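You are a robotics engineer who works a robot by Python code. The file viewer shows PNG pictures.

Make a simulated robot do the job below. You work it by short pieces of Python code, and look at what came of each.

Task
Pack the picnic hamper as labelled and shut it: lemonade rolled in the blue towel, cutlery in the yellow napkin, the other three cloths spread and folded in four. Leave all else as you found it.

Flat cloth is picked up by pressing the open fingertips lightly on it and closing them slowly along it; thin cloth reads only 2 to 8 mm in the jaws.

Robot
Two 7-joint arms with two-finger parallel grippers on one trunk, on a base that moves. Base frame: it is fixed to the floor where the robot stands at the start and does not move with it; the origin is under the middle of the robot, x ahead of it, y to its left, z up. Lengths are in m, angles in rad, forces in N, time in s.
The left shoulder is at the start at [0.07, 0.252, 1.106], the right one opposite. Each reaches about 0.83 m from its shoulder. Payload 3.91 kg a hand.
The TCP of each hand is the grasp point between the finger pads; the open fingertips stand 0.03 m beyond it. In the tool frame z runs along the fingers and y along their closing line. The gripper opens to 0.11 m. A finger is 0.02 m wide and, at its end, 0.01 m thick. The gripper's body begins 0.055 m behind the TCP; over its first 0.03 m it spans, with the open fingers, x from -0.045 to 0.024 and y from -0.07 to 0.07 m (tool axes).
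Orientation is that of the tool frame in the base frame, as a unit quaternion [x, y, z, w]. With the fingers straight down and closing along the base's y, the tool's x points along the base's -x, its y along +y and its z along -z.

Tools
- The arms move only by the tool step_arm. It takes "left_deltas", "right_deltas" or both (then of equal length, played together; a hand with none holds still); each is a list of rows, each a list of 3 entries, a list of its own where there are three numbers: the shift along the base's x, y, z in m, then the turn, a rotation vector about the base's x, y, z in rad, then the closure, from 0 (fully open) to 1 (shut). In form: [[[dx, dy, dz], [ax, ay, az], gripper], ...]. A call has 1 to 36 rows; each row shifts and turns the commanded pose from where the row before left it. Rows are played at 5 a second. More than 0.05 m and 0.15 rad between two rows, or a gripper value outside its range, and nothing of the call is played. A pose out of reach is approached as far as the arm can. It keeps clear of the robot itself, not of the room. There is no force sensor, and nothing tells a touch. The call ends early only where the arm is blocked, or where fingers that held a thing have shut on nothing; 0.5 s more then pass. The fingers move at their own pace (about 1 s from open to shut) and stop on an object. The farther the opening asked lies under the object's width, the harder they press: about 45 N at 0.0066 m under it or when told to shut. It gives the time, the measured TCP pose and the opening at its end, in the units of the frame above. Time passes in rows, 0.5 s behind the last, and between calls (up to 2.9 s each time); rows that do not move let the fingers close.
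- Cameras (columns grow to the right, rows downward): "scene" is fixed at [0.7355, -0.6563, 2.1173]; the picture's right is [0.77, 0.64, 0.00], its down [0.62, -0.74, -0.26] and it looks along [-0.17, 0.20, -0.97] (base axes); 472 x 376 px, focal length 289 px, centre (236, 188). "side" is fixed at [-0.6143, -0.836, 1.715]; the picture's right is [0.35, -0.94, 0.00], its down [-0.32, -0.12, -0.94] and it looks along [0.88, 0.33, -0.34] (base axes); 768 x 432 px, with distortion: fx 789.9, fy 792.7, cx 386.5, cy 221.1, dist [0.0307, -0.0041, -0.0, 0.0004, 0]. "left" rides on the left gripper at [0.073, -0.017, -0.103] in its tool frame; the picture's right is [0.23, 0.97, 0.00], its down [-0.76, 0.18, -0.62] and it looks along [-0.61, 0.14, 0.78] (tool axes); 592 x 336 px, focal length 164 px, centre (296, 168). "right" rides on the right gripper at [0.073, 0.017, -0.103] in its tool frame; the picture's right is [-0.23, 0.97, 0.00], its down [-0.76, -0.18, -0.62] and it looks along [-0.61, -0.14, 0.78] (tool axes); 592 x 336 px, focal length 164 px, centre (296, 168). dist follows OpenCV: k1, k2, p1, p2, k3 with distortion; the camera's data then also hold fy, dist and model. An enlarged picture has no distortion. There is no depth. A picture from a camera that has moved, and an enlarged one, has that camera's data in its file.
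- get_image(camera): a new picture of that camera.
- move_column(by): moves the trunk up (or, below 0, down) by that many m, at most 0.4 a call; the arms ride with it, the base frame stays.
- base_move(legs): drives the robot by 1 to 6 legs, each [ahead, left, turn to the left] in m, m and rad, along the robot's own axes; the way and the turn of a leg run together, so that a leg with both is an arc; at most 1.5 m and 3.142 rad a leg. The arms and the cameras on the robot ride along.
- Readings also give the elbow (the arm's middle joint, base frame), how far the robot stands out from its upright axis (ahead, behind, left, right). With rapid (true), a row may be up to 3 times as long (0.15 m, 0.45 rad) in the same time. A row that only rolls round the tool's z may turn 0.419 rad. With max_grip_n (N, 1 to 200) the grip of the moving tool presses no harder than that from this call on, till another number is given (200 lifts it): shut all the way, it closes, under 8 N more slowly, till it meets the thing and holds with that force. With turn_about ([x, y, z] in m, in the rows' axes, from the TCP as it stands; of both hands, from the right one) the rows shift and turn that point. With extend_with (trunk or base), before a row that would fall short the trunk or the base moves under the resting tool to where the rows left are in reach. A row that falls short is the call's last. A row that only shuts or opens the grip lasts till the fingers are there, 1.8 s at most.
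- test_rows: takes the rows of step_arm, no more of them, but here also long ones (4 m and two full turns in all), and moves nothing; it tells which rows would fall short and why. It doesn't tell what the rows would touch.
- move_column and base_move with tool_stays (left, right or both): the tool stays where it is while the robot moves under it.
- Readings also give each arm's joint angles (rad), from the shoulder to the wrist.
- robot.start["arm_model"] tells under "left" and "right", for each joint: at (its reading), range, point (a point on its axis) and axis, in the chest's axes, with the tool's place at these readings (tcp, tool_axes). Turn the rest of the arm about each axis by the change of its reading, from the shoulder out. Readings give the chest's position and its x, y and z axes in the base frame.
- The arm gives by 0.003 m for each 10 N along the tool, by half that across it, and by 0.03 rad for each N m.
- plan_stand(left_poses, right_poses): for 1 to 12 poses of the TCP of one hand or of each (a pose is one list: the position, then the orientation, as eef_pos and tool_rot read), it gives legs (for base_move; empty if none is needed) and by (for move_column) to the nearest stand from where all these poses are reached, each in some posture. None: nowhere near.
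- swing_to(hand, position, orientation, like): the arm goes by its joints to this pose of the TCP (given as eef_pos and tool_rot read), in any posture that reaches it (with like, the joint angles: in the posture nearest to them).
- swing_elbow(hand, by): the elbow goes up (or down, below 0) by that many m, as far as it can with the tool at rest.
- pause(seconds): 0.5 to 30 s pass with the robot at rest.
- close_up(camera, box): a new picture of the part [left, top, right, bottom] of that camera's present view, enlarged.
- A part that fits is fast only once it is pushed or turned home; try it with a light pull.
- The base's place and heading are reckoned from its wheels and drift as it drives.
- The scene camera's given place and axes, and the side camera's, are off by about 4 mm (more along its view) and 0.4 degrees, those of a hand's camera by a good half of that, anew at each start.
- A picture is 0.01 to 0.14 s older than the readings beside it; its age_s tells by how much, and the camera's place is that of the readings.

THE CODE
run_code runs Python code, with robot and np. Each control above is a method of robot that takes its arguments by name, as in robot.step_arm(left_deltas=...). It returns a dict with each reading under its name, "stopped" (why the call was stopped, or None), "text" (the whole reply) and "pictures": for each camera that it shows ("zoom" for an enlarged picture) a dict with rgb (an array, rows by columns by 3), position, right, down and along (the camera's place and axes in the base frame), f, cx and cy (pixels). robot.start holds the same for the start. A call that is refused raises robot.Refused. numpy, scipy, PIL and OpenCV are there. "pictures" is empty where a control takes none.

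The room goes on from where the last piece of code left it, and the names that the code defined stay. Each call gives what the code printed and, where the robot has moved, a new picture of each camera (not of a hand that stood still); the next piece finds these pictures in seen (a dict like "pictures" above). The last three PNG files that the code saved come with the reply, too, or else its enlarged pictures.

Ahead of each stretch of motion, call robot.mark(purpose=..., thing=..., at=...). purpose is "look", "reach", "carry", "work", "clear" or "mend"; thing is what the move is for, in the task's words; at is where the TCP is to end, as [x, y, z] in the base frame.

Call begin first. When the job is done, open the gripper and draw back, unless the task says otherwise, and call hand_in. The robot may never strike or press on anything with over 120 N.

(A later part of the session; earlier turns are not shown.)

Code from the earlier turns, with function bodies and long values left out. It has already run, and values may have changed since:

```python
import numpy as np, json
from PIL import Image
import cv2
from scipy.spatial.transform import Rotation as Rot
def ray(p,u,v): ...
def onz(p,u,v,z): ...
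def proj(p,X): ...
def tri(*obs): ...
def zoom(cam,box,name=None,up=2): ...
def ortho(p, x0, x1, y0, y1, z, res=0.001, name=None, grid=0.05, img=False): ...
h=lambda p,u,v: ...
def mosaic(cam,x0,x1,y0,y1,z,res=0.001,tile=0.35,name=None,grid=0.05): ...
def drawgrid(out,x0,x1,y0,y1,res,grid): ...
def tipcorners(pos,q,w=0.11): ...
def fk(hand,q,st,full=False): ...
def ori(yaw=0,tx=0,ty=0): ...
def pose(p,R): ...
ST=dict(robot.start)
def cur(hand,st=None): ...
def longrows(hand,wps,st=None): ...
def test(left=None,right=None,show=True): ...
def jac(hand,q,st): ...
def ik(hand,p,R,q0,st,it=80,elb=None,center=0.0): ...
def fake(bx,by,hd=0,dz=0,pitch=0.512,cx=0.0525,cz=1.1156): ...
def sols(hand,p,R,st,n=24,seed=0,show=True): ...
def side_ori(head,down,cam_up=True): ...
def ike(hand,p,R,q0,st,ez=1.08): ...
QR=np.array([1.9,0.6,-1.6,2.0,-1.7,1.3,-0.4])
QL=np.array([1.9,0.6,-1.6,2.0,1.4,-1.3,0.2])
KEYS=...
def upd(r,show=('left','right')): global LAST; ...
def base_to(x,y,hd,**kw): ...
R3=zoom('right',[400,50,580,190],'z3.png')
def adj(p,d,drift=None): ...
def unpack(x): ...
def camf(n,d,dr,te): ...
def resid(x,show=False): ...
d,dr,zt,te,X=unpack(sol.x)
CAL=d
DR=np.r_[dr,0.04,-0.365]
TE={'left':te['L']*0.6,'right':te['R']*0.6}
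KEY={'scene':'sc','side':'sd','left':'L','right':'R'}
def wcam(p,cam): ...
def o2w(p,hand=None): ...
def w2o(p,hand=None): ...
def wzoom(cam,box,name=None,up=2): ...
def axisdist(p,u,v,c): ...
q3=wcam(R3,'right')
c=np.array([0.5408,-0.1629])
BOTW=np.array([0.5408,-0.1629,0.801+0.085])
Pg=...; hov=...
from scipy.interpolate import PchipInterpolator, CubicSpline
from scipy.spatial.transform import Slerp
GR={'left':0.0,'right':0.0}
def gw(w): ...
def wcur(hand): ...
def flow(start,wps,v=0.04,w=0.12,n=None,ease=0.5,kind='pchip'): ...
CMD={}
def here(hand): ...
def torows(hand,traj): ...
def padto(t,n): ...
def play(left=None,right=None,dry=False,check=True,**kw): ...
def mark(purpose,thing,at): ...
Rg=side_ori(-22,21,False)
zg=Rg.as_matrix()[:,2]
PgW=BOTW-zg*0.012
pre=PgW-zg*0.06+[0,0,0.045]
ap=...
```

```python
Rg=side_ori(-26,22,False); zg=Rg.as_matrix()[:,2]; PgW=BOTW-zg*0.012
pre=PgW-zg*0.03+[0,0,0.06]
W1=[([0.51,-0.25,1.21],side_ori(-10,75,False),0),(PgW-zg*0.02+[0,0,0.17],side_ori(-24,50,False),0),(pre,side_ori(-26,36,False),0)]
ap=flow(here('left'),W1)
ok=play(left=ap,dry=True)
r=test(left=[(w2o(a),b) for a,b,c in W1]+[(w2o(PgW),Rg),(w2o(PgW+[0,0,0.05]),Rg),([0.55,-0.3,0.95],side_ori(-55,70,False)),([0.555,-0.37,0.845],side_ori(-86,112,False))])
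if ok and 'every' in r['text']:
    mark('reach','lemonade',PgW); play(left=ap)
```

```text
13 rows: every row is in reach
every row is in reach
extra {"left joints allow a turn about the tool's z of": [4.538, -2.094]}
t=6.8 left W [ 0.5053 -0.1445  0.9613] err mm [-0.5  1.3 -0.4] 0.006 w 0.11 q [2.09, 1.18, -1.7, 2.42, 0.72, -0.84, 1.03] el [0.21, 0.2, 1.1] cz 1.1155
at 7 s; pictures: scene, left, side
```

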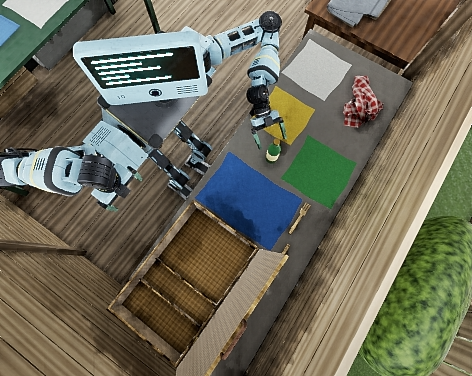

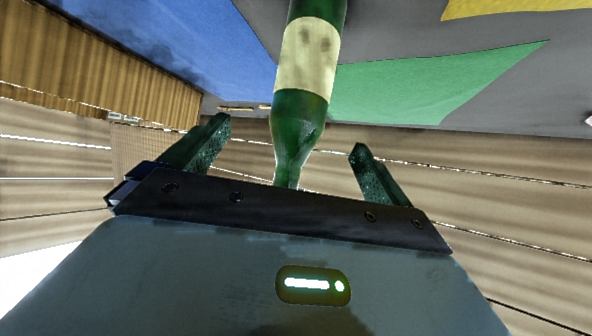

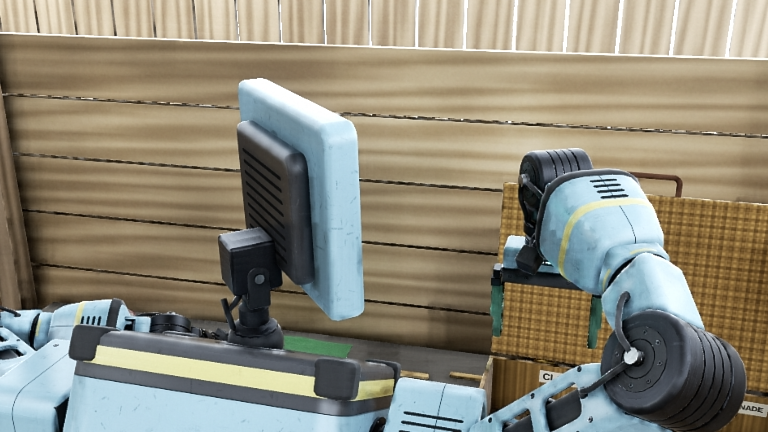

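```python
def overlay(p,curves,name,up=2,col=(255,0,0)):
    im=cv2.resize(p['rgb'],None,fx=up,fy=up,interpolation=cv2.INTER_CUBIC).copy()
    for c in curves:
        uv=proj(p,np.array(c))*up-0.5
        if len(uv)==1: cv2.circle(im,tuple(np.round(uv[0]).astype(int)),3,col,1)
        else: cv2.polylines(im,[np.round(uv).astype(np.int32)],False,col,1,cv2.LINE_AA)
    Image.fromarray(im).save(name)
def fingers(hand):
    p,R=wcur(hand); w=ST[hand+'_gripper_width']; out=[]
    for sy in(-1,1):
        out.append([p+R.apply([sx*0.01,sy*(w/2+t),0.03]) for sx,t in[(-1,0),(1,0),(1,0.01),(-1,0.01),(-1,0)]])
    return out
Lz=wzoom('left',[190,0,430,200])
a=np.linspace(0,2*np.pi,40)
overlay(Lz,[np.stack([0.5408+0.028*np.cos(a),-0.1629+0.028*np.sin(a),0*a+0.801+z],1) for z in(0.036,0.093,0.123)]+fingers('left'),'z1.png')
Lz2=wzoom('left',[180,70,300,135],'z2.png')
```

```text
at 7 s; pictures: z1.png, z2.png
```

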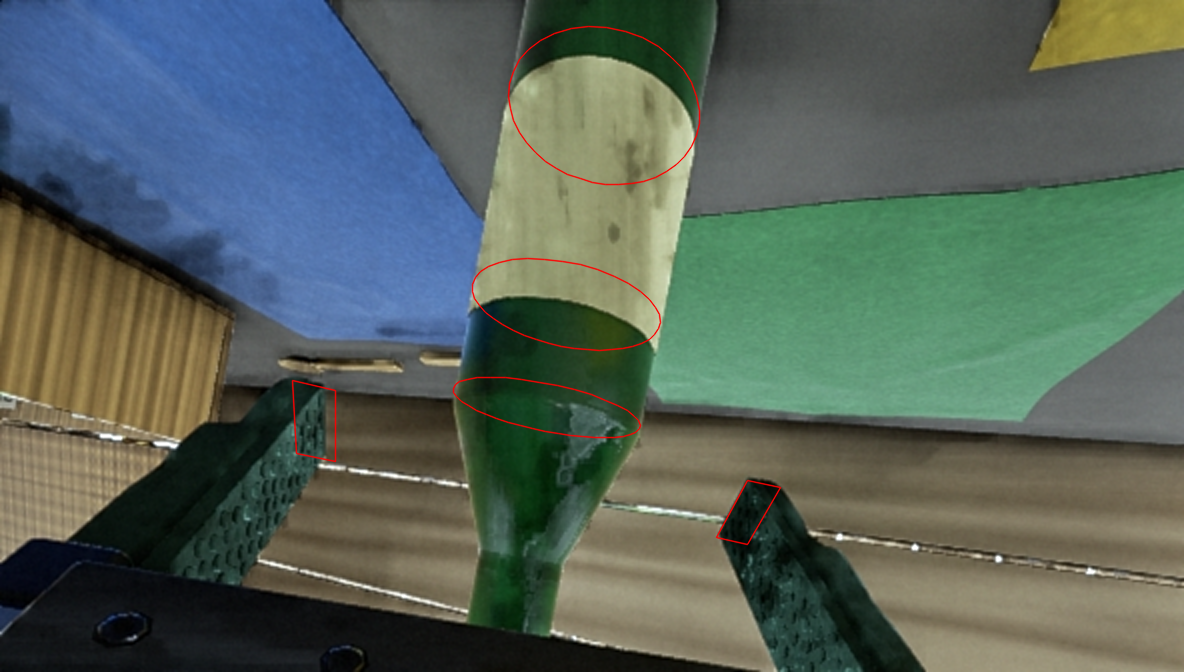

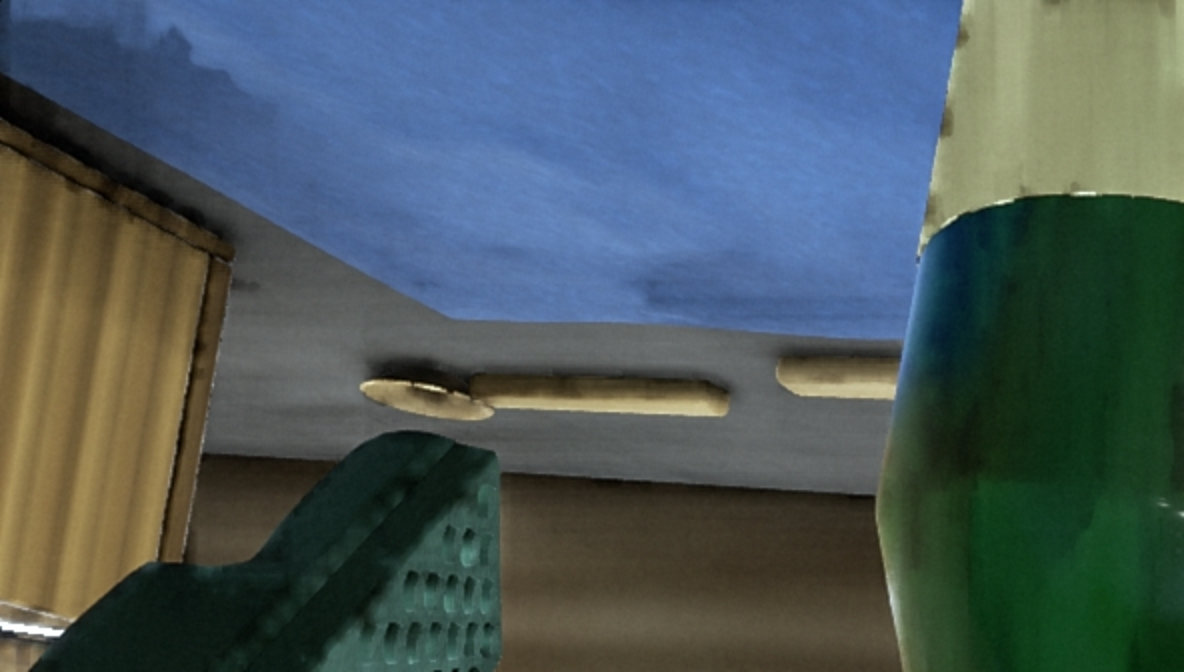

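```python
BOTW=np.array([0.5400,-0.1625,0.801+0.085]); PgW=BOTW-zg*0.012
t=flow(here('left'),[(PgW,Rg,gw(0.075))],v=0.025,w=0.08)
t+=[(PgW,Rg,gw(0.06)),(PgW,Rg,1.0),(PgW,Rg,1.0)]
play(left=t,max_grip_n=35)
```

```text
extra {"left joints allow a turn about the tool's z of": [5.061, -3.491]}
t=9.0 left W [ 0.5305 -0.1571  0.8907] err mm [0.5 0.5 0.3] 0.006 w 0.0553 q [1.68, 1.12, -1.64, 2.28, -0.08, -0.67, 1.42] el [0.22, 0.19, 1.04] cz 1.1164
at 9 s; pictures: scene, left, side
```

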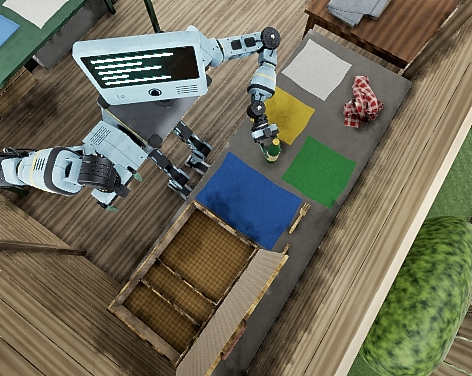

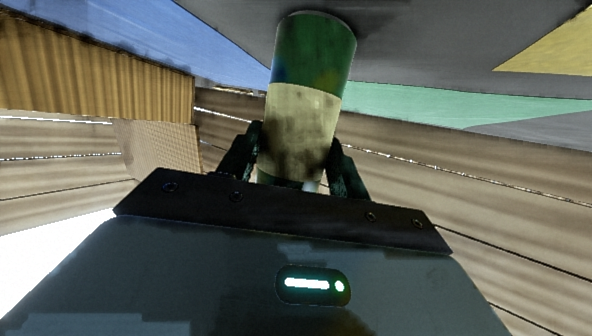

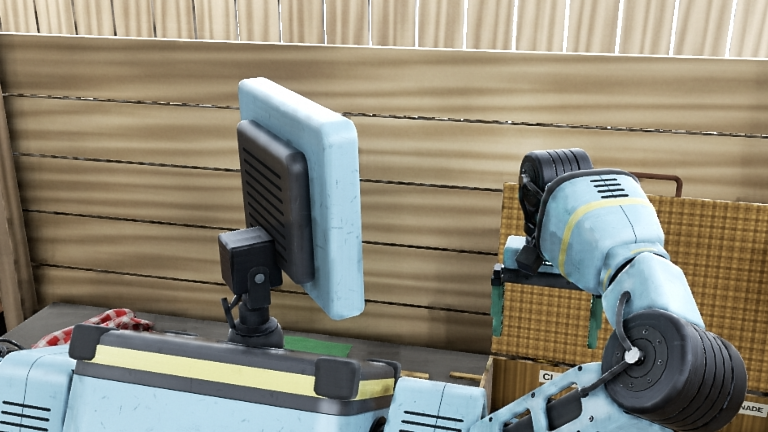

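```python
Rl=side_ori(-85,112,False); zl=Rl.as_matrix()[:,2]
AX=np.array([0.550,-0.380,0.832]); Pl=AX-0.012*zl
t=flow(here('left'),[(PgW+[0.005,-0.01,0.045],side_ori(-30,30,False),1),([0.55,-0.29,0.935],side_ori(-60,75,False),1),(Pl+[0,0,0.02],Rl,1)],v=0.03,w=0.11)
lo=[]
for p,R,g in t:
    ax=(R*Rg.inv()).apply([0,0,1]); c=p+R.apply([0,0,0.012]); b=c-ax*0.085
    lo.append(round(b[2]-0.028*np.sqrt(1-ax[2]**2)-0.803,3))
print(lo)
mark('carry','lemonade',Pl); play(left=t)
Lz=wzoom('left',[130,0,470,200])
p,R=wcur('left'); ax=(R*Rg.inv()).apply([0,0,1]); c=p+R.apply([0,0,0.012]); e1=np.cross(ax,[0,0,1]); e1/=np.linalg.norm(e1); e2=np.cross(ax,e1)
overlay(Lz,[c+ax*(z-0.085)+0.028*(np.outer(np.cos(a),e1)+np.outer(np.sin(a),e2)) for z in(0,0.04,0.1)]+fingers('left'),'z1.png') if len(np.atleast_1d(a))==40 else None
```

```text
[np.float64(0.021), np.float64(0.038), np.float64(0.037), np.float64(0.036), np.float64(0.035), np.float64(0.035), np.float64(0.036), np.float64(0.037), np.float64(0.04), np.float64(0.043), np.float64(0.047), np.float64(0.049), np.float64(0.049), np.float64(0.046), np.float64(0.041), np.float64(0.036), np.float64(0.031), np.float64(0.026), np.float64(0.021)]
extra {"left joints allow a turn about the tool's z of": [2.618, -3.316]}
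t=13.8 left W [ 0.5505 -0.3848  0.8632] err mm [ 0.1 -0.3  0.1] 0.011 w 0.0553 q [2.13, -0.22, -1.88, 1.08, 1.64, -1.68, -0.29] el [0.41, -0.18, 1.11] cz 1.1163
at 14 s; pictures: scene, left, side, z1.png
```

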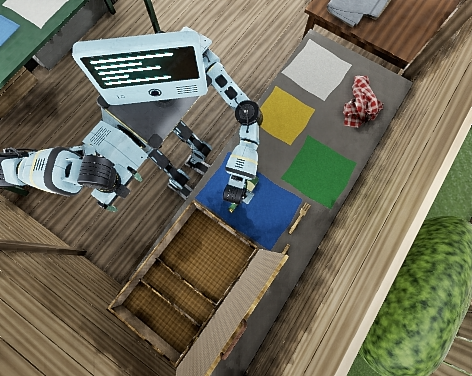

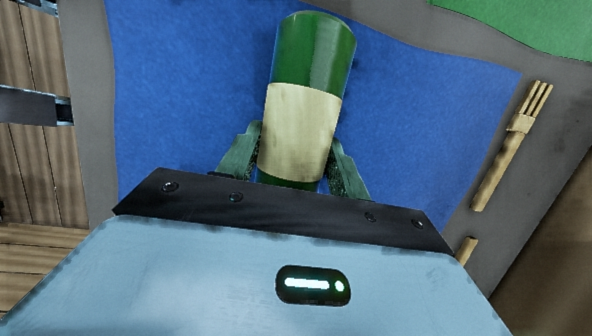

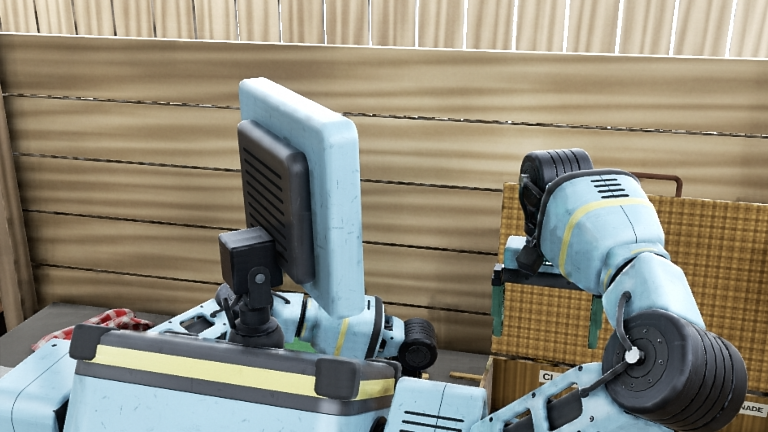

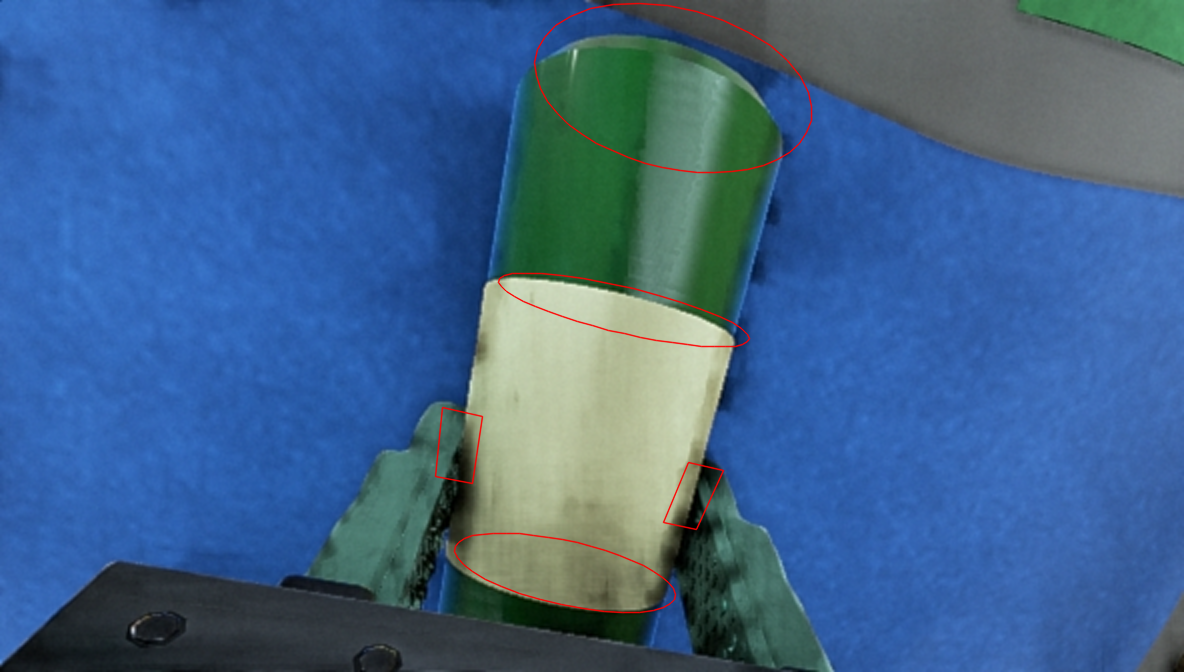

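```python
t=flow(here('left'),[(Pl+[0,0,-0.003],Rl,1)],v=0.008)
play(left=t)
```

```text
extra {"left joints allow a turn about the tool's z of": [2.618, -3.316]}
t=14.9 left W [ 0.551  -0.3843  0.8435] err mm [0.6 0.2 3.4] 0.005 w 0.0553 q [2.09, -0.22, -1.89, 1.05, 1.62, -1.66, -0.3] el [0.41, -0.18, 1.1] cz 1.1164
at 15 s; pictures: scene, left, side
```

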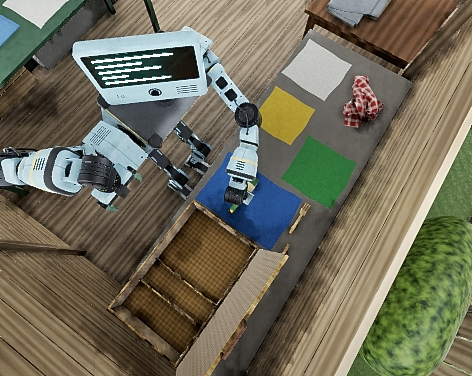

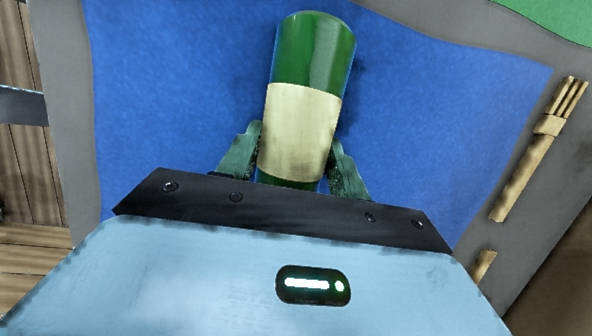

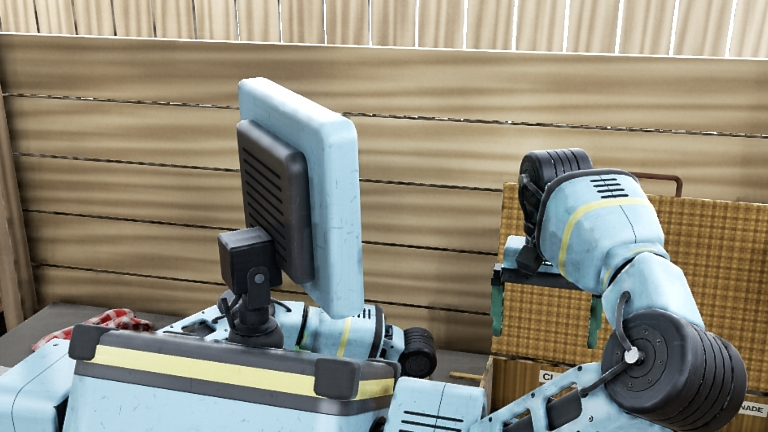

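```python
p,R,_=here('left'); p=p+[0,0,0.0005]
mark('clear','lemonade',p+[0,0,0.07])
t=[(p,Rl,gw(0.06)),(p,Rl,gw(0.07)),(p,Rl,gw(0.08)),(p,Rl,gw(0.08))]
PL=np.array([0.385,-0.295,0.895])
t+=flow(t[-1],[(p+[0,-0.005,0.07],Rl,gw(0.08)),([0.47,-0.34,0.93],side_ori(-85,100,False),gw(0.06)),(PL,ori(-85),gw(0.045))],v=0.035)
play(left=t)
```

```text
extra {"left joints allow a turn about the tool's z of": [3.142, -2.793]}
t=18.0 left W [ 0.384  -0.2951  0.8921] err mm [-1.  -0.1 -2.9] 0.009 w 0.0454 q [2.19, 0.39, -1.76, 2.19, 1.57, -1.4, 0.21] el [0.39, 0.02, 1.14] cz 1.1172
at 18 s; pictures: scene, left, side
```

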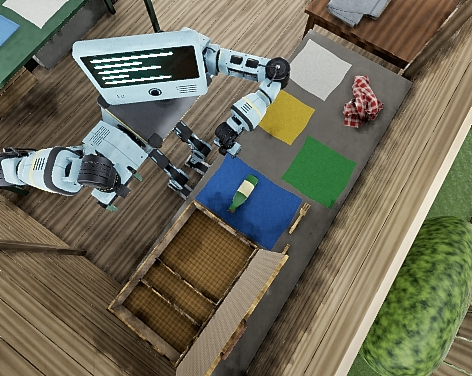

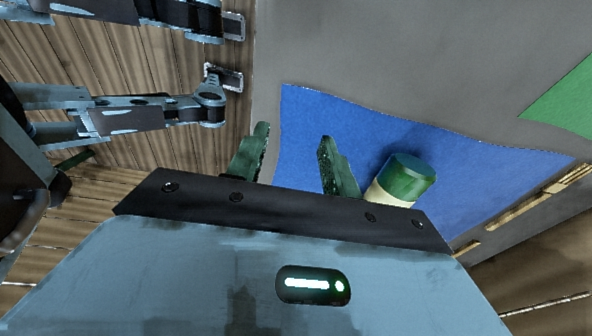

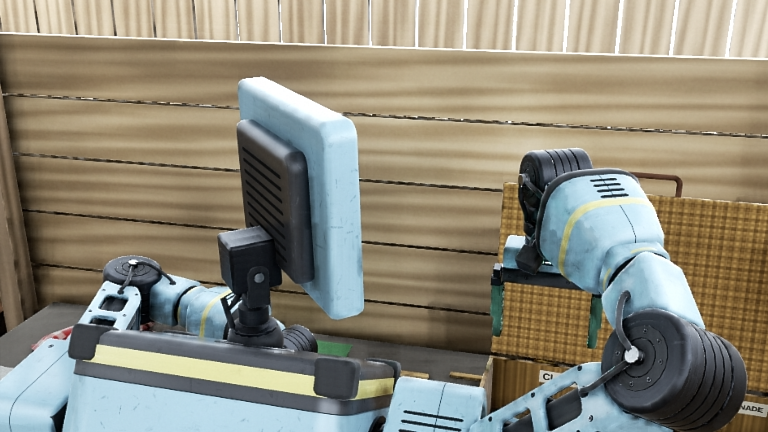

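```python
TRK={h_:cur(h_) for h_ in('left','right')}
def resync(*hands):
    for h_ in hands or ('left','right'): TRK[h_]=cur(h_)
def start_of(hand):
    p,R=cur(hand); q,Q=TRK[hand]
    if np.linalg.norm(p-q)>0.015 or (R*Q.inv()).magnitude()>0.08: TRK[hand]=(p,R)
    return TRK[hand]
def here(hand):
    p,R=start_of(hand); return (o2w(p,hand),Rot.from_euler('z',DR[2])*R,GR[hand])
def torows(hand,traj):
    p,R=start_of(hand); rows=[]; Rz=Rot.from_euler('z',-DR[2])
    for q,Q,g in traj:
        q=w2o(q,hand); Q=Rz*Q
        rows.append([(q-p).tolist(),(Q*R.inv()).as_rotvec().tolist(),float(np.clip(g,0,1))]); p,R=q,Q
    return rows
def upd(r,show=()):
    global LAST
    LAST=r
    for k in KEYS:
        if k in r: ST[k]=r[k]
    if r.get('stopped'): print('STOPPED:',r['stopped'])
    extra={k:v for k,v in r.items() if k not in KEYS and k not in('text','pictures','stopped') and 'joints allow' not in k}
    if extra: print('extra',extra)
    for hd in show:
        print('t=%.1f'%ST['time_s'],hd,'W',wcur(hd)[0].round(4),'w',ST[hd+'_gripper_width'],'q',np.round(ST[hd+'_joint angles'],2).tolist(),'el',np.round(ST[hd+'_elbow'],2).tolist())
    return r
def play(left=None,right=None,dry=False,check=True,**kw):
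    tr_={h_:t for h_,t in(('left',left),('right',right)) if t}
    n=max(len(t) for t in tr_.values()); tr_={h_:padto(t,n) for h_,t in tr_.items()}
    for i in range(0,n,36):
        a={h_+'_deltas':torows(h_,t[i:i+36]) for h_,t in tr_.items()}
        if check or dry:
            tx=robot.test_rows(**a)['text']
            if dry: print(n,'rows:',tx); return 'every row' in tx
            if 'every row' not in tx: print('NOT PLAYED:',tx); raise RuntimeError('out of reach')
        r=upd(robot.step_arm(**a,**kw),())
        for h_,t in tr_.items():
            e=t[min(i+36,n)-1]; GR[h_]=e[2]; TRK[h_]=(w2o(e[0],h_),Rot.from_euler('z',-DR[2])*e[1]); p,R=wcur(h_)
            print('t=%.1f'%ST['time_s'],h_,'W',p.round(4),'err mm',((p-e[0])*1000).round(1),'%.3f'%(R*e[1].inv()).magnitude(),'w',ST[h_+'_gripper_width'],'q',np.round(ST[h_+'_joint angles'],2).tolist(),'el',np.round(ST[h_+'_elbow'],2).tolist(),'cz',ST['chest position'][2])
        if r.get('stopped'):
            resync(*tr_); raise RuntimeError(r['stopped'])
    return r
def swing(hand,p,R,like):
    r=robot.swing_to(hand=hand,position=[float(x) for x in w2o(p,hand)],orientation=[float(x) for x in (Rot.from_euler('z',-DR[2])*R).as_quat()],like=[float(x) for x in like])
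    upd(r,(hand,)); resync(hand); return r
PRh=np.array([0.42,-0.53,1.0])
qh,e,pts=ike('right',w2o(PRh),ori(-85),QR,ST,1.17); print(qh.round(2),e)
qs=np.array(ST['right_joint angles'])
for t_ in np.linspace(0,1,9):
    P,Rt,pts,_=fk('right',qs+(qh-qs)*t_,ST,True); print(P.round(2),pts[3].round(2),pts[5].round(2))
```

```text
[ 2.35  0.87 -1.57  2.3  -1.3   1.61 -0.13] 5.341278059390232e-16
[ 0.32 -0.69  1.24] [ 0.07 -0.85  1.34] [ 0.32 -0.69  1.43]
[ 0.33 -0.74  1.2 ] [ 0.07 -0.89  1.28] [ 0.32 -0.76  1.39]
[ 0.35 -0.75  1.16] [ 0.08 -0.92  1.22] [ 0.34 -0.8   1.34]
[ 0.37 -0.74  1.11] [ 0.12 -0.94  1.17] [ 0.37 -0.81  1.29]
[ 0.39 -0.7   1.08] [ 0.17 -0.94  1.13] [ 0.4  -0.78  1.25]
[ 0.41 -0.65  1.05] [ 0.23 -0.93  1.11] [ 0.43 -0.72  1.22]
[ 0.42 -0.6   1.03] [ 0.29 -0.9   1.11] [ 0.44 -0.66  1.21]
[ 0.42 -0.55  1.02] [ 0.34 -0.87  1.13] [ 0.44 -0.58  1.2 ]
[ 0.42 -0.52  1.  ] [ 0.38 -0.82  1.17] [ 0.42 -0.52  1.19]
at 18 s; pictures: none, as the robot has not moved
```

```python
mark('reach','blue towel',[0.40,-0.485,0.833])
swing('right',PRh,ori(-85),qh)
PR=np.array([0.403,-0.485,0.89])
t=flow(here('right'),[([0.406,-0.49,0.95],ori(-85),gw(0.06)),(PR,ori(-85),gw(0.045))],v=0.035)
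play(right=t)
ortho(wcam(robot.get_image(camera='right')['pictures']['right'],'right'),0.3,0.65,-0.6,-0.2,0.803,res=0.0005,name='z1.png',grid=0.02)
ortho(wcam(robot.get_image(camera='left')['pictures']['left'],'left'),0.3,0.65,-0.6,-0.2,0.803,res=0.0005,name='z2.png',grid=0.02)
```

```text
t=21.9 right W [ 0.4198 -0.5295  0.9996] w 0.11 q [2.29, 0.86, -1.51, 2.3, -1.32, 1.65, -0.12] el [0.38, -0.82, 1.16]
t=23.1 right W [ 0.4032 -0.485   0.8904] err mm [ 0.2 -0.   0.4] 0.009 w 0.0452 q [2.08, 0.71, -1.68, 2.32, -1.64, 1.49, 0.04] el [0.42, -0.78, 1.11] cz 1.1177
at 23 s; pictures: scene, right, side, z1.png, z2.png
```

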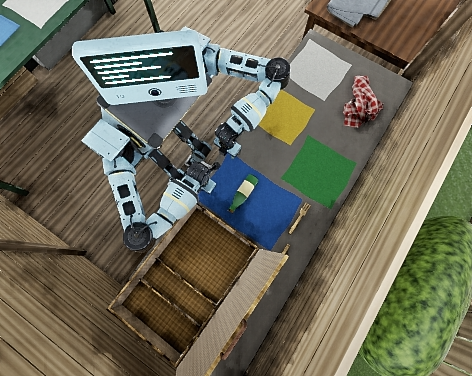

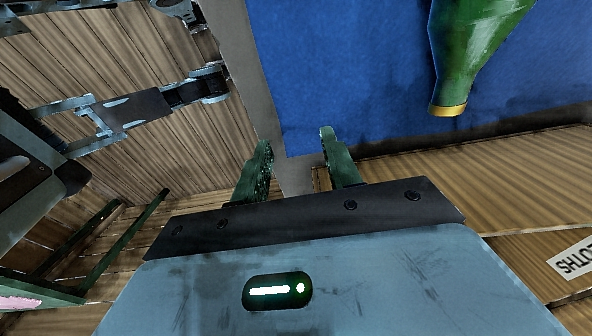

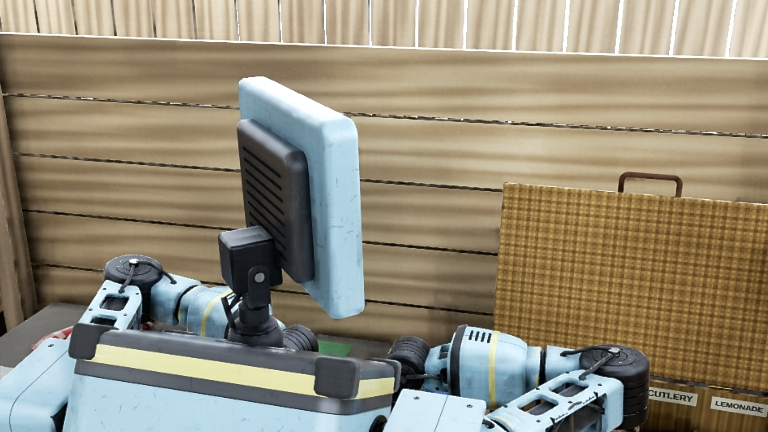

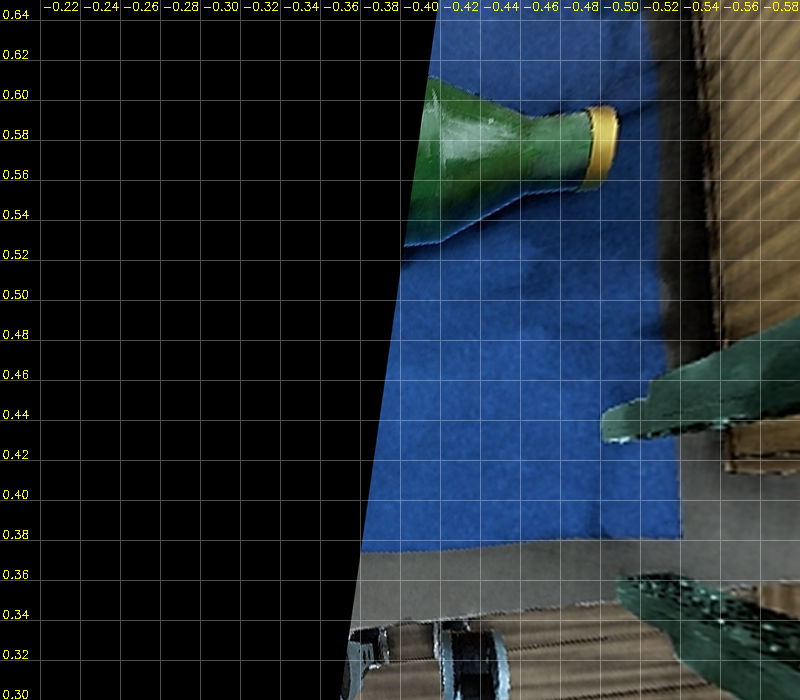

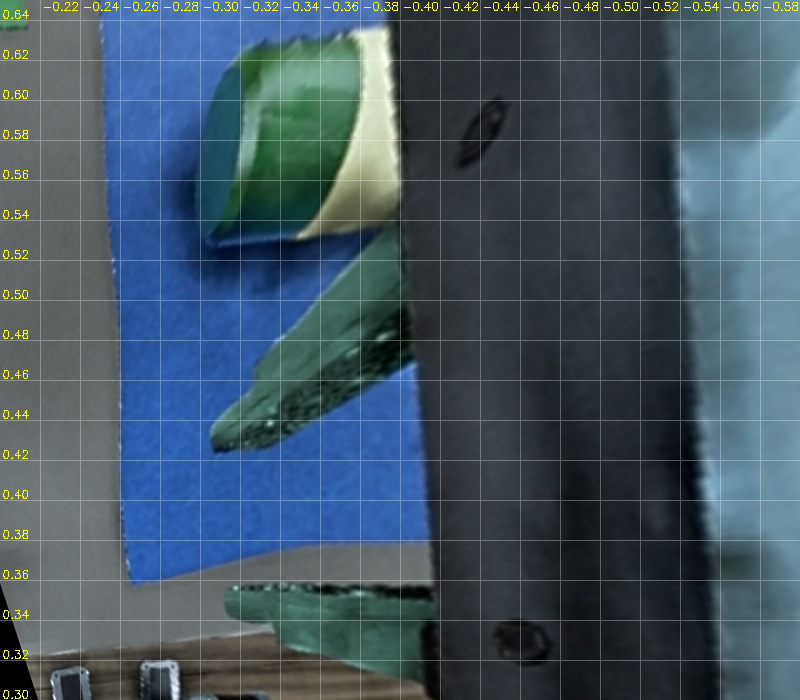

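```python
ex=np.array([np.cos(np.radians(5)),np.sin(np.radians(5)),0]); ey=np.array([-ex[1],ex[0],0]); ez=np.array([0,0,1.])
W0=0.04
pL=np.array([0.364,-0.293,0.831])+ex*(0.007+W0/2); pR=np.array([0.381,-0.487,0.831])+ex*(0.007+W0/2)
def down_to(hand,p,R,w,above=0.012,v=0.03):
    t=flow(here(hand),[(p+[0,0,above],R,gw(w))],v=v); t+=[(p+[0,0,above*0.5],R,gw(w)),(p,R,gw(w))]; return t
play(left=down_to('left',pL,ori(-85),W0),right=down_to('right',pR,ori(-85),W0))
```

```text
t=24.4 left W [ 0.3914 -0.2907  0.8337] err mm [ 0.5 -0.   2.7] 0.004 w 0.0392 q [2.08, 0.39, -1.85, 2.14, 1.42, -1.33, 0.2] el [0.4, 0.02, 1.1] cz 1.1178
t=24.4 right W [ 0.4073 -0.4849  0.8314] err mm [-0.6 -0.3  0.4] 0.002 w 0.0391 q [1.96, 0.7, -1.76, 2.27, -1.81, 1.43, 0.03] el [0.42, -0.78, 1.07] cz 1.1178
at 24 s; pictures: scene, right, left, side
```

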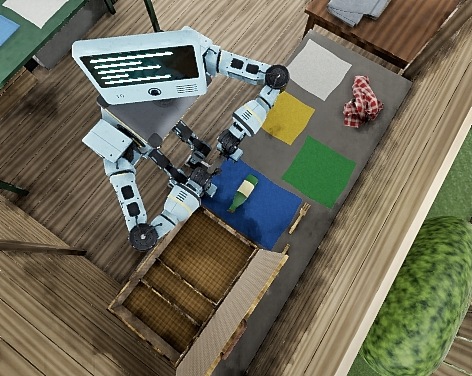

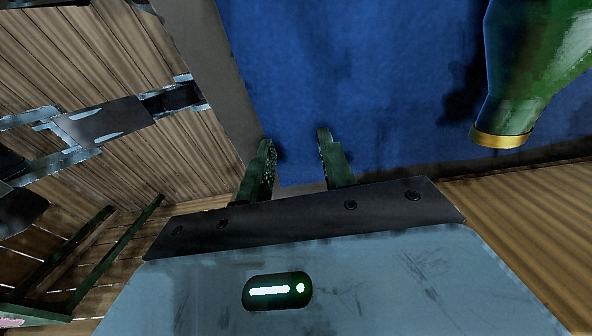

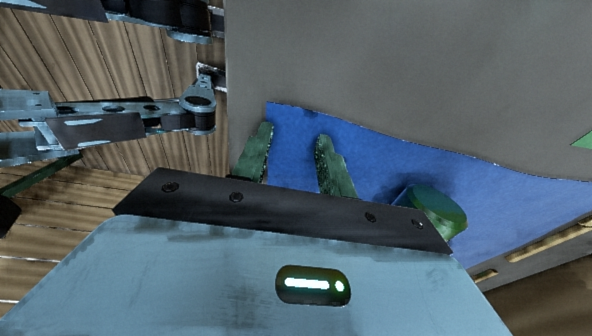

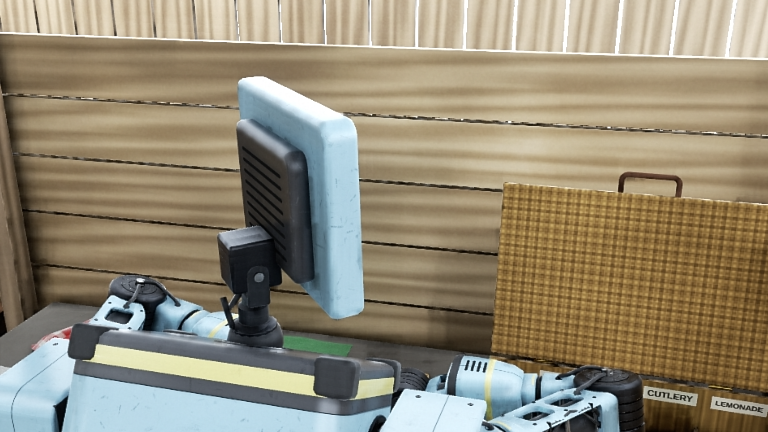

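```python
pR=pR+[0,0,-0.003]
play(right=[(pR,ori(-85),gw(W0))])
def pair(name,box=[200,70,400,200]):
    a_=wzoom('left',box); b_=wzoom('right',box)
    Image.fromarray(np.hstack([a_['rgb'],b_['rgb']])).save(name); return a_,b_
pa,pb=pair('z1.png')
```

```text
t=24.9 right W [ 0.4078 -0.4844  0.8291] err mm [-0.1  0.2  1.1] 0.002 w 0.0392 q [1.96, 0.7, -1.76, 2.27, -1.82, 1.43, 0.03] el [0.42, -0.78, 1.07] cz 1.1177
at 25 s; pictures: scene, side, z1.png
```

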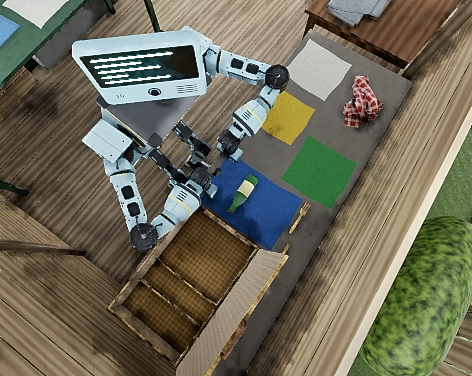

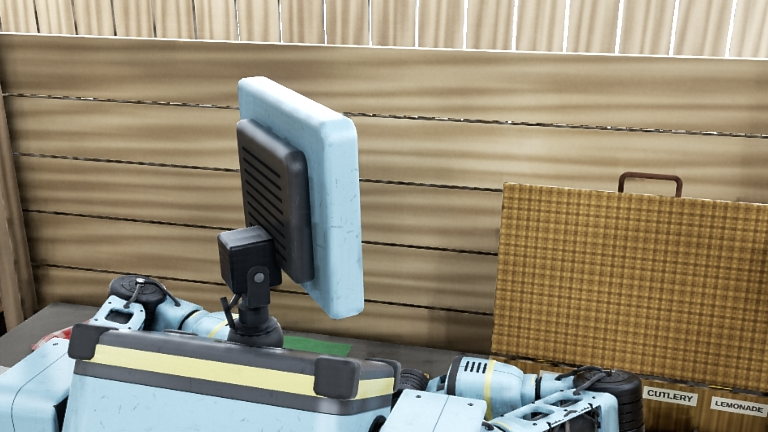

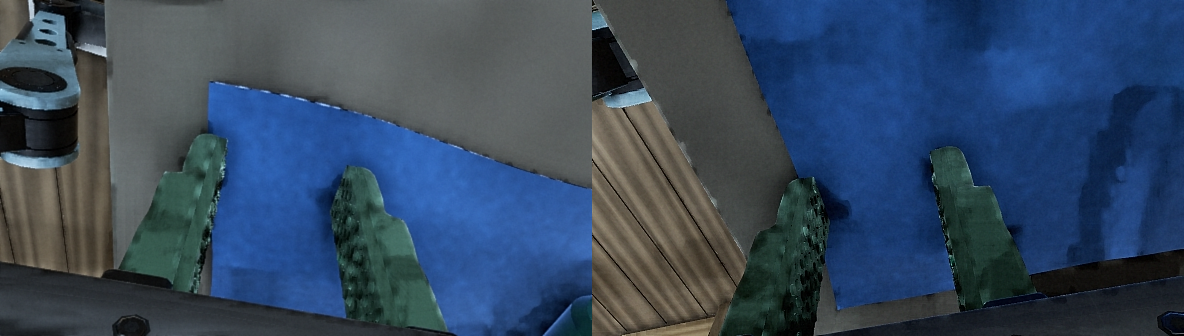

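```python
def close_rows(p,R,w0,shift,n=7):
    "close from w0; the TCP moves by shift (vector) in step with the closing"
    t=[]
    for i in range(1,n+1):
        w=w0+(0.014-w0)*i/n; t.append((p+shift*(w0-w)/w0,R,gw(w)))
    t+=[(p+shift*0.8,R,1.0),(p+shift*0.9,R,1.0),(p+shift*0.9,R,1.0)]
    return t
pL[2]=0.8315; pR[2]=0.827
mark('work','blue towel',pL+ex*0.02)
play(left=close_rows(pL,ori(-85),W0,ex*0.02),right=close_rows(pR,ori(-85),W0,ex*0.02))
pa,pb=pair('z1.png')
```

```text
t=27.2 left W [ 0.4087 -0.289   0.8339] err mm [-0.1  0.   2.4] 0.004 w 0.002 q [2.09, 0.4, -1.84, 2.09, 1.44, -1.34, 0.14] el [0.4, 0.02, 1.1] cz 1.115
t=27.2 right W [ 0.4252 -0.4822  0.8288] err mm [-0.6  0.9  1.8] 0.003 w 0.002 q [1.99, 0.69, -1.77, 2.21, -1.78, 1.41, -0.02] el [0.42, -0.77, 1.07] cz 1.115
at 27 s; pictures: scene, right, left, side, z1.png
```

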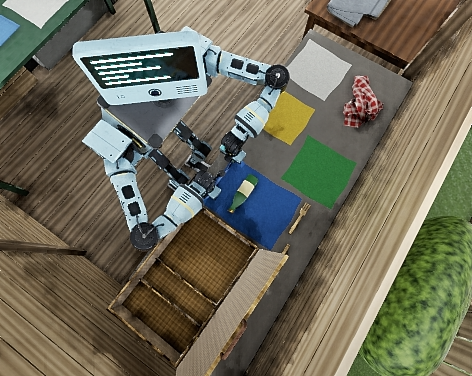

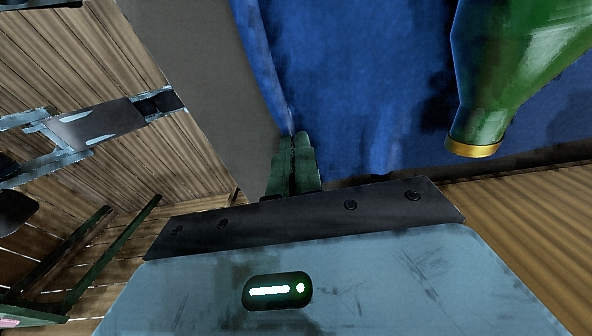

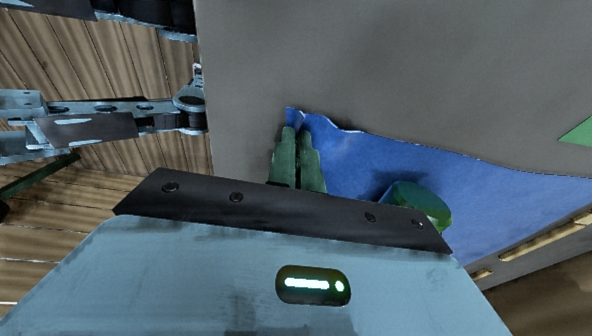

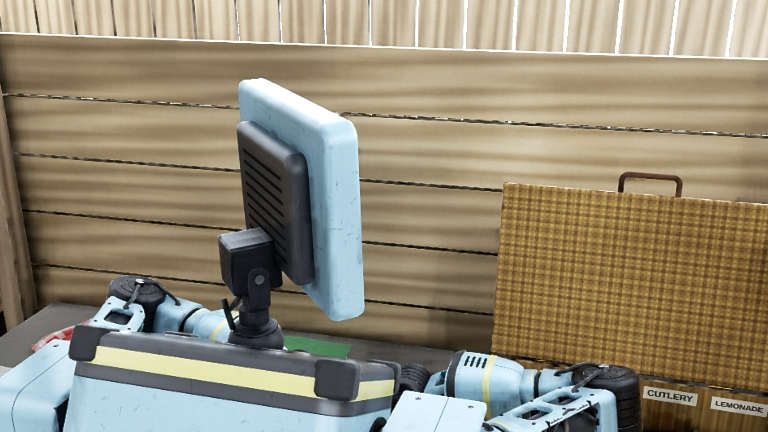

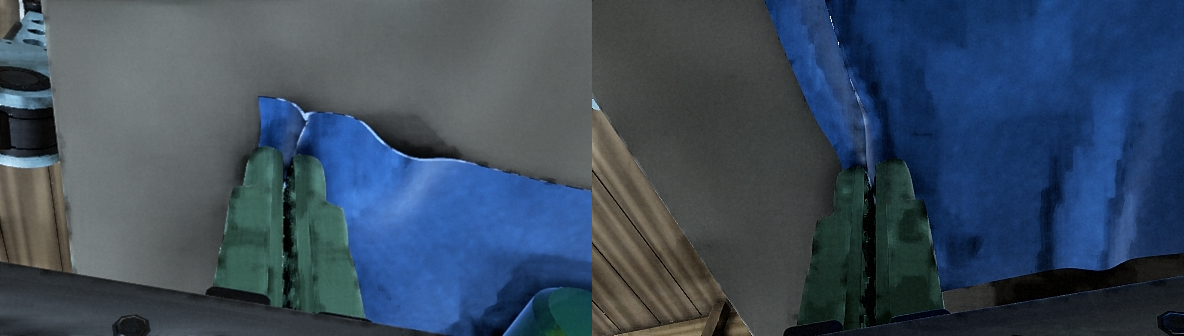

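```python
pa,pb=pair('z1.png',[255,95,345,165])
M=mosaic('scene',0.3,0.85,-0.6,-0.15,0.803,res=0.0007,name='z2.png')
```

```text
at 27 s; pictures: z1.png, z2.png
```

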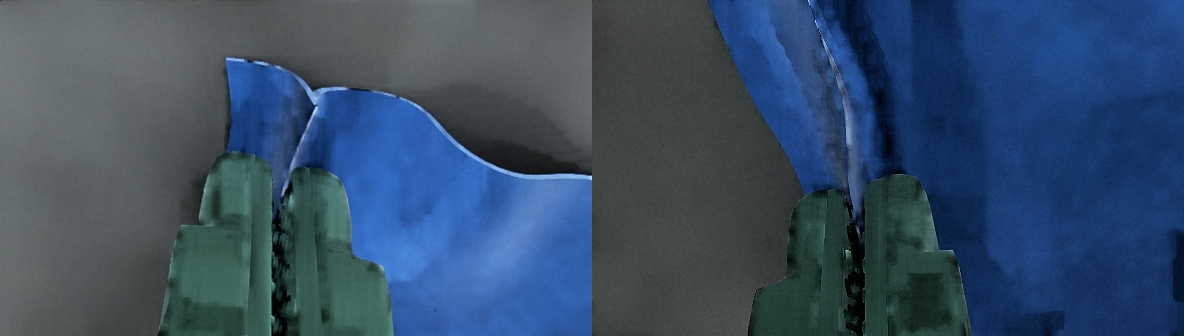

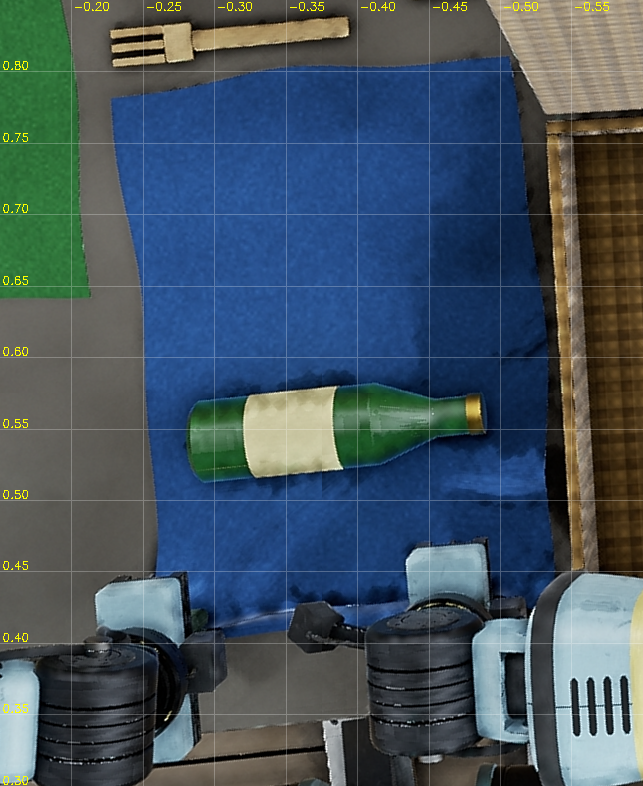

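```python
def mosaic(cam,x0,x1,y0,y1,z,res=0.001,tile=0.35,name=None,grid=0.05):
    base=wcam(robot.get_image(camera=cam)['pictures'][cam],cam)
    xs=np.arange(x1,x0,-res); ys=np.arange(y1,y0,-res)
    out=np.zeros((len(xs),len(ys),3),np.uint8)
    nx=int(np.ceil((x1-x0)/tile)); ny=int(np.ceil((y1-y0)/tile))
    H,W=base['rgb'].shape[:2]
    for ri in np.array_split(np.arange(len(xs)),nx):
        for ci in np.array_split(np.arange(len(ys)),ny):
            X,Y=np.meshgrid(xs[ri],ys[ci],indexing='ij')
            P=np.stack([X.ravel(),Y.ravel(),np.full(X.size,z)],1)
            dep=(P-base['position'])@base['along']
            if (dep[::37]>0.02).sum()<2: continue
            uv=proj(base,P[::37][dep[::37]>0.02])
            b=[max(0,int(uv[:,0].min()-3)),max(0,int(uv[:,1].min()-3)),min(W,int(uv[:,0].max()+4)),min(H,int(uv[:,1].max()+4))]
            if b[2]-b[0]<8 or b[3]-b[1]<8: continue
            p=wzoom(cam,b)
            uv=(proj(p,P)-0.5).astype(np.float32); uv[dep<0.02]=-100
            out[ri[0]:ri[-1]+1,ci[0]:ci[-1]+1]=cv2.remap(p['rgb'],uv[:,0].reshape(X.shape),uv[:,1].reshape(X.shape),cv2.INTER_CUBIC)
    raw=out.copy()
    out=drawgrid(out,x0,x1,y0,y1,res,grid)
    if name: Image.fromarray(out).save(name)
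    return raw
ZC={'left':0.8338,'right':0.829}   # TCP height at which upright fingertips touch
r_=0.029; L_=0.130
def inv(phi): 
    return (-r_*np.sin(phi)-(L_-r_*phi)*np.cos(phi), r_-r_*np.cos(phi)+(L_-r_*phi)*np.sin(phi))
path=[inv(np.radians(a_)) for a_ in (7,16,26,37,49,62,76,91,107,124,142,160)]+[(0.040,0.068),(0.045,0.058),(0.046,0.052)]
print(np.round(path,3).tolist())
tr2={}
for h_ in('left','right'):
    p0=here(h_)[0]; tr2[h_]=[(np.r_[(p0+ex*(s_+0.134))[:2],ZC[h_]+z_],ori(-85),1.0) for s_,z_ in path]
play(**tr2)
```

```text
[[-0.129, 0.016], [-0.125, 0.035], [-0.118, 0.054], [-0.106, 0.073], [-0.091, 0.089], [-0.072, 0.102], [-0.05, 0.111], [-0.028, 0.113], [-0.006, 0.11], [0.014, 0.101], [0.028, 0.088], [0.036, 0.073], [0.04, 0.068], [0.045, 0.058], [0.046, 0.052]]
t=30.6 left W [ 0.5886 -0.2726  0.8854] err mm [ 0.4  0.8 -0.4] 0.007 w 0.002 q [2.13, 0.28, -1.73, 1.42, 1.64, -1.44, -0.44] el [0.41, -0.01, 1.12] cz 1.1147
t=30.6 right W [ 0.6053 -0.4666  0.8817] err mm [0.2 0.8 0.7] 0.003 w 0.002 q [2.07, 0.5, -1.66, 1.53, -1.58, 1.48, -0.55] el [0.45, -0.72, 1.1] cz 1.1147
at 31 s; pictures: scene, right, left, side
```

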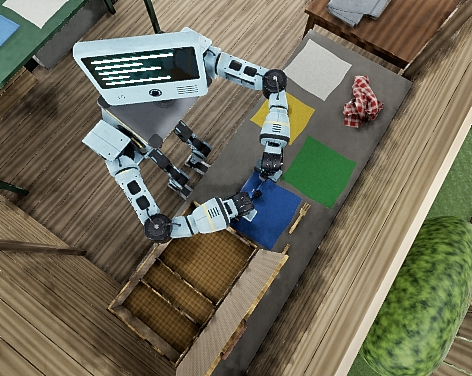

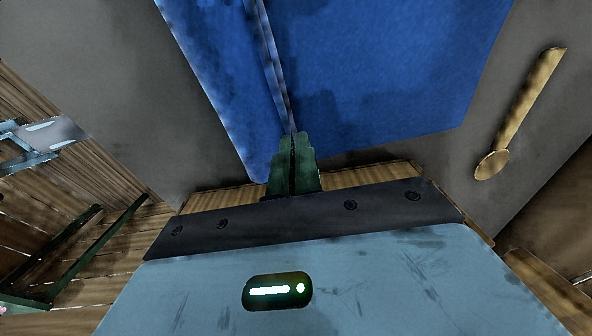

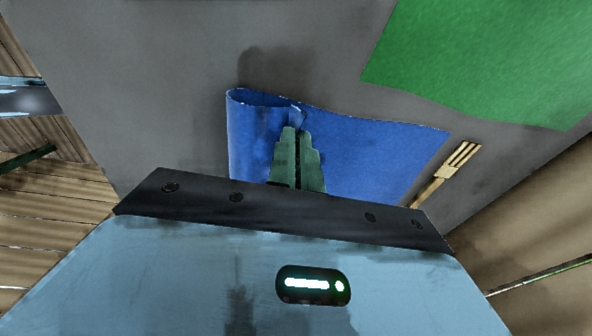

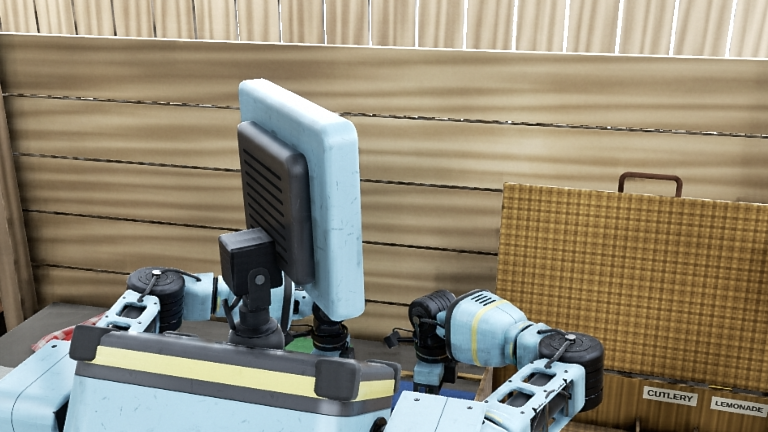

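```python
pa=wzoom('left',[200,60,400,190],'z1.png'); pb=wzoom('right',[130,0,430,200],'z2.png')
M=mosaic('scene',0.4,0.85,-0.6,-0.15,0.83,res=0.0007,name='z3.png')
```

```text
at 31 s; pictures: z1.png, z2.png, z3.png
```

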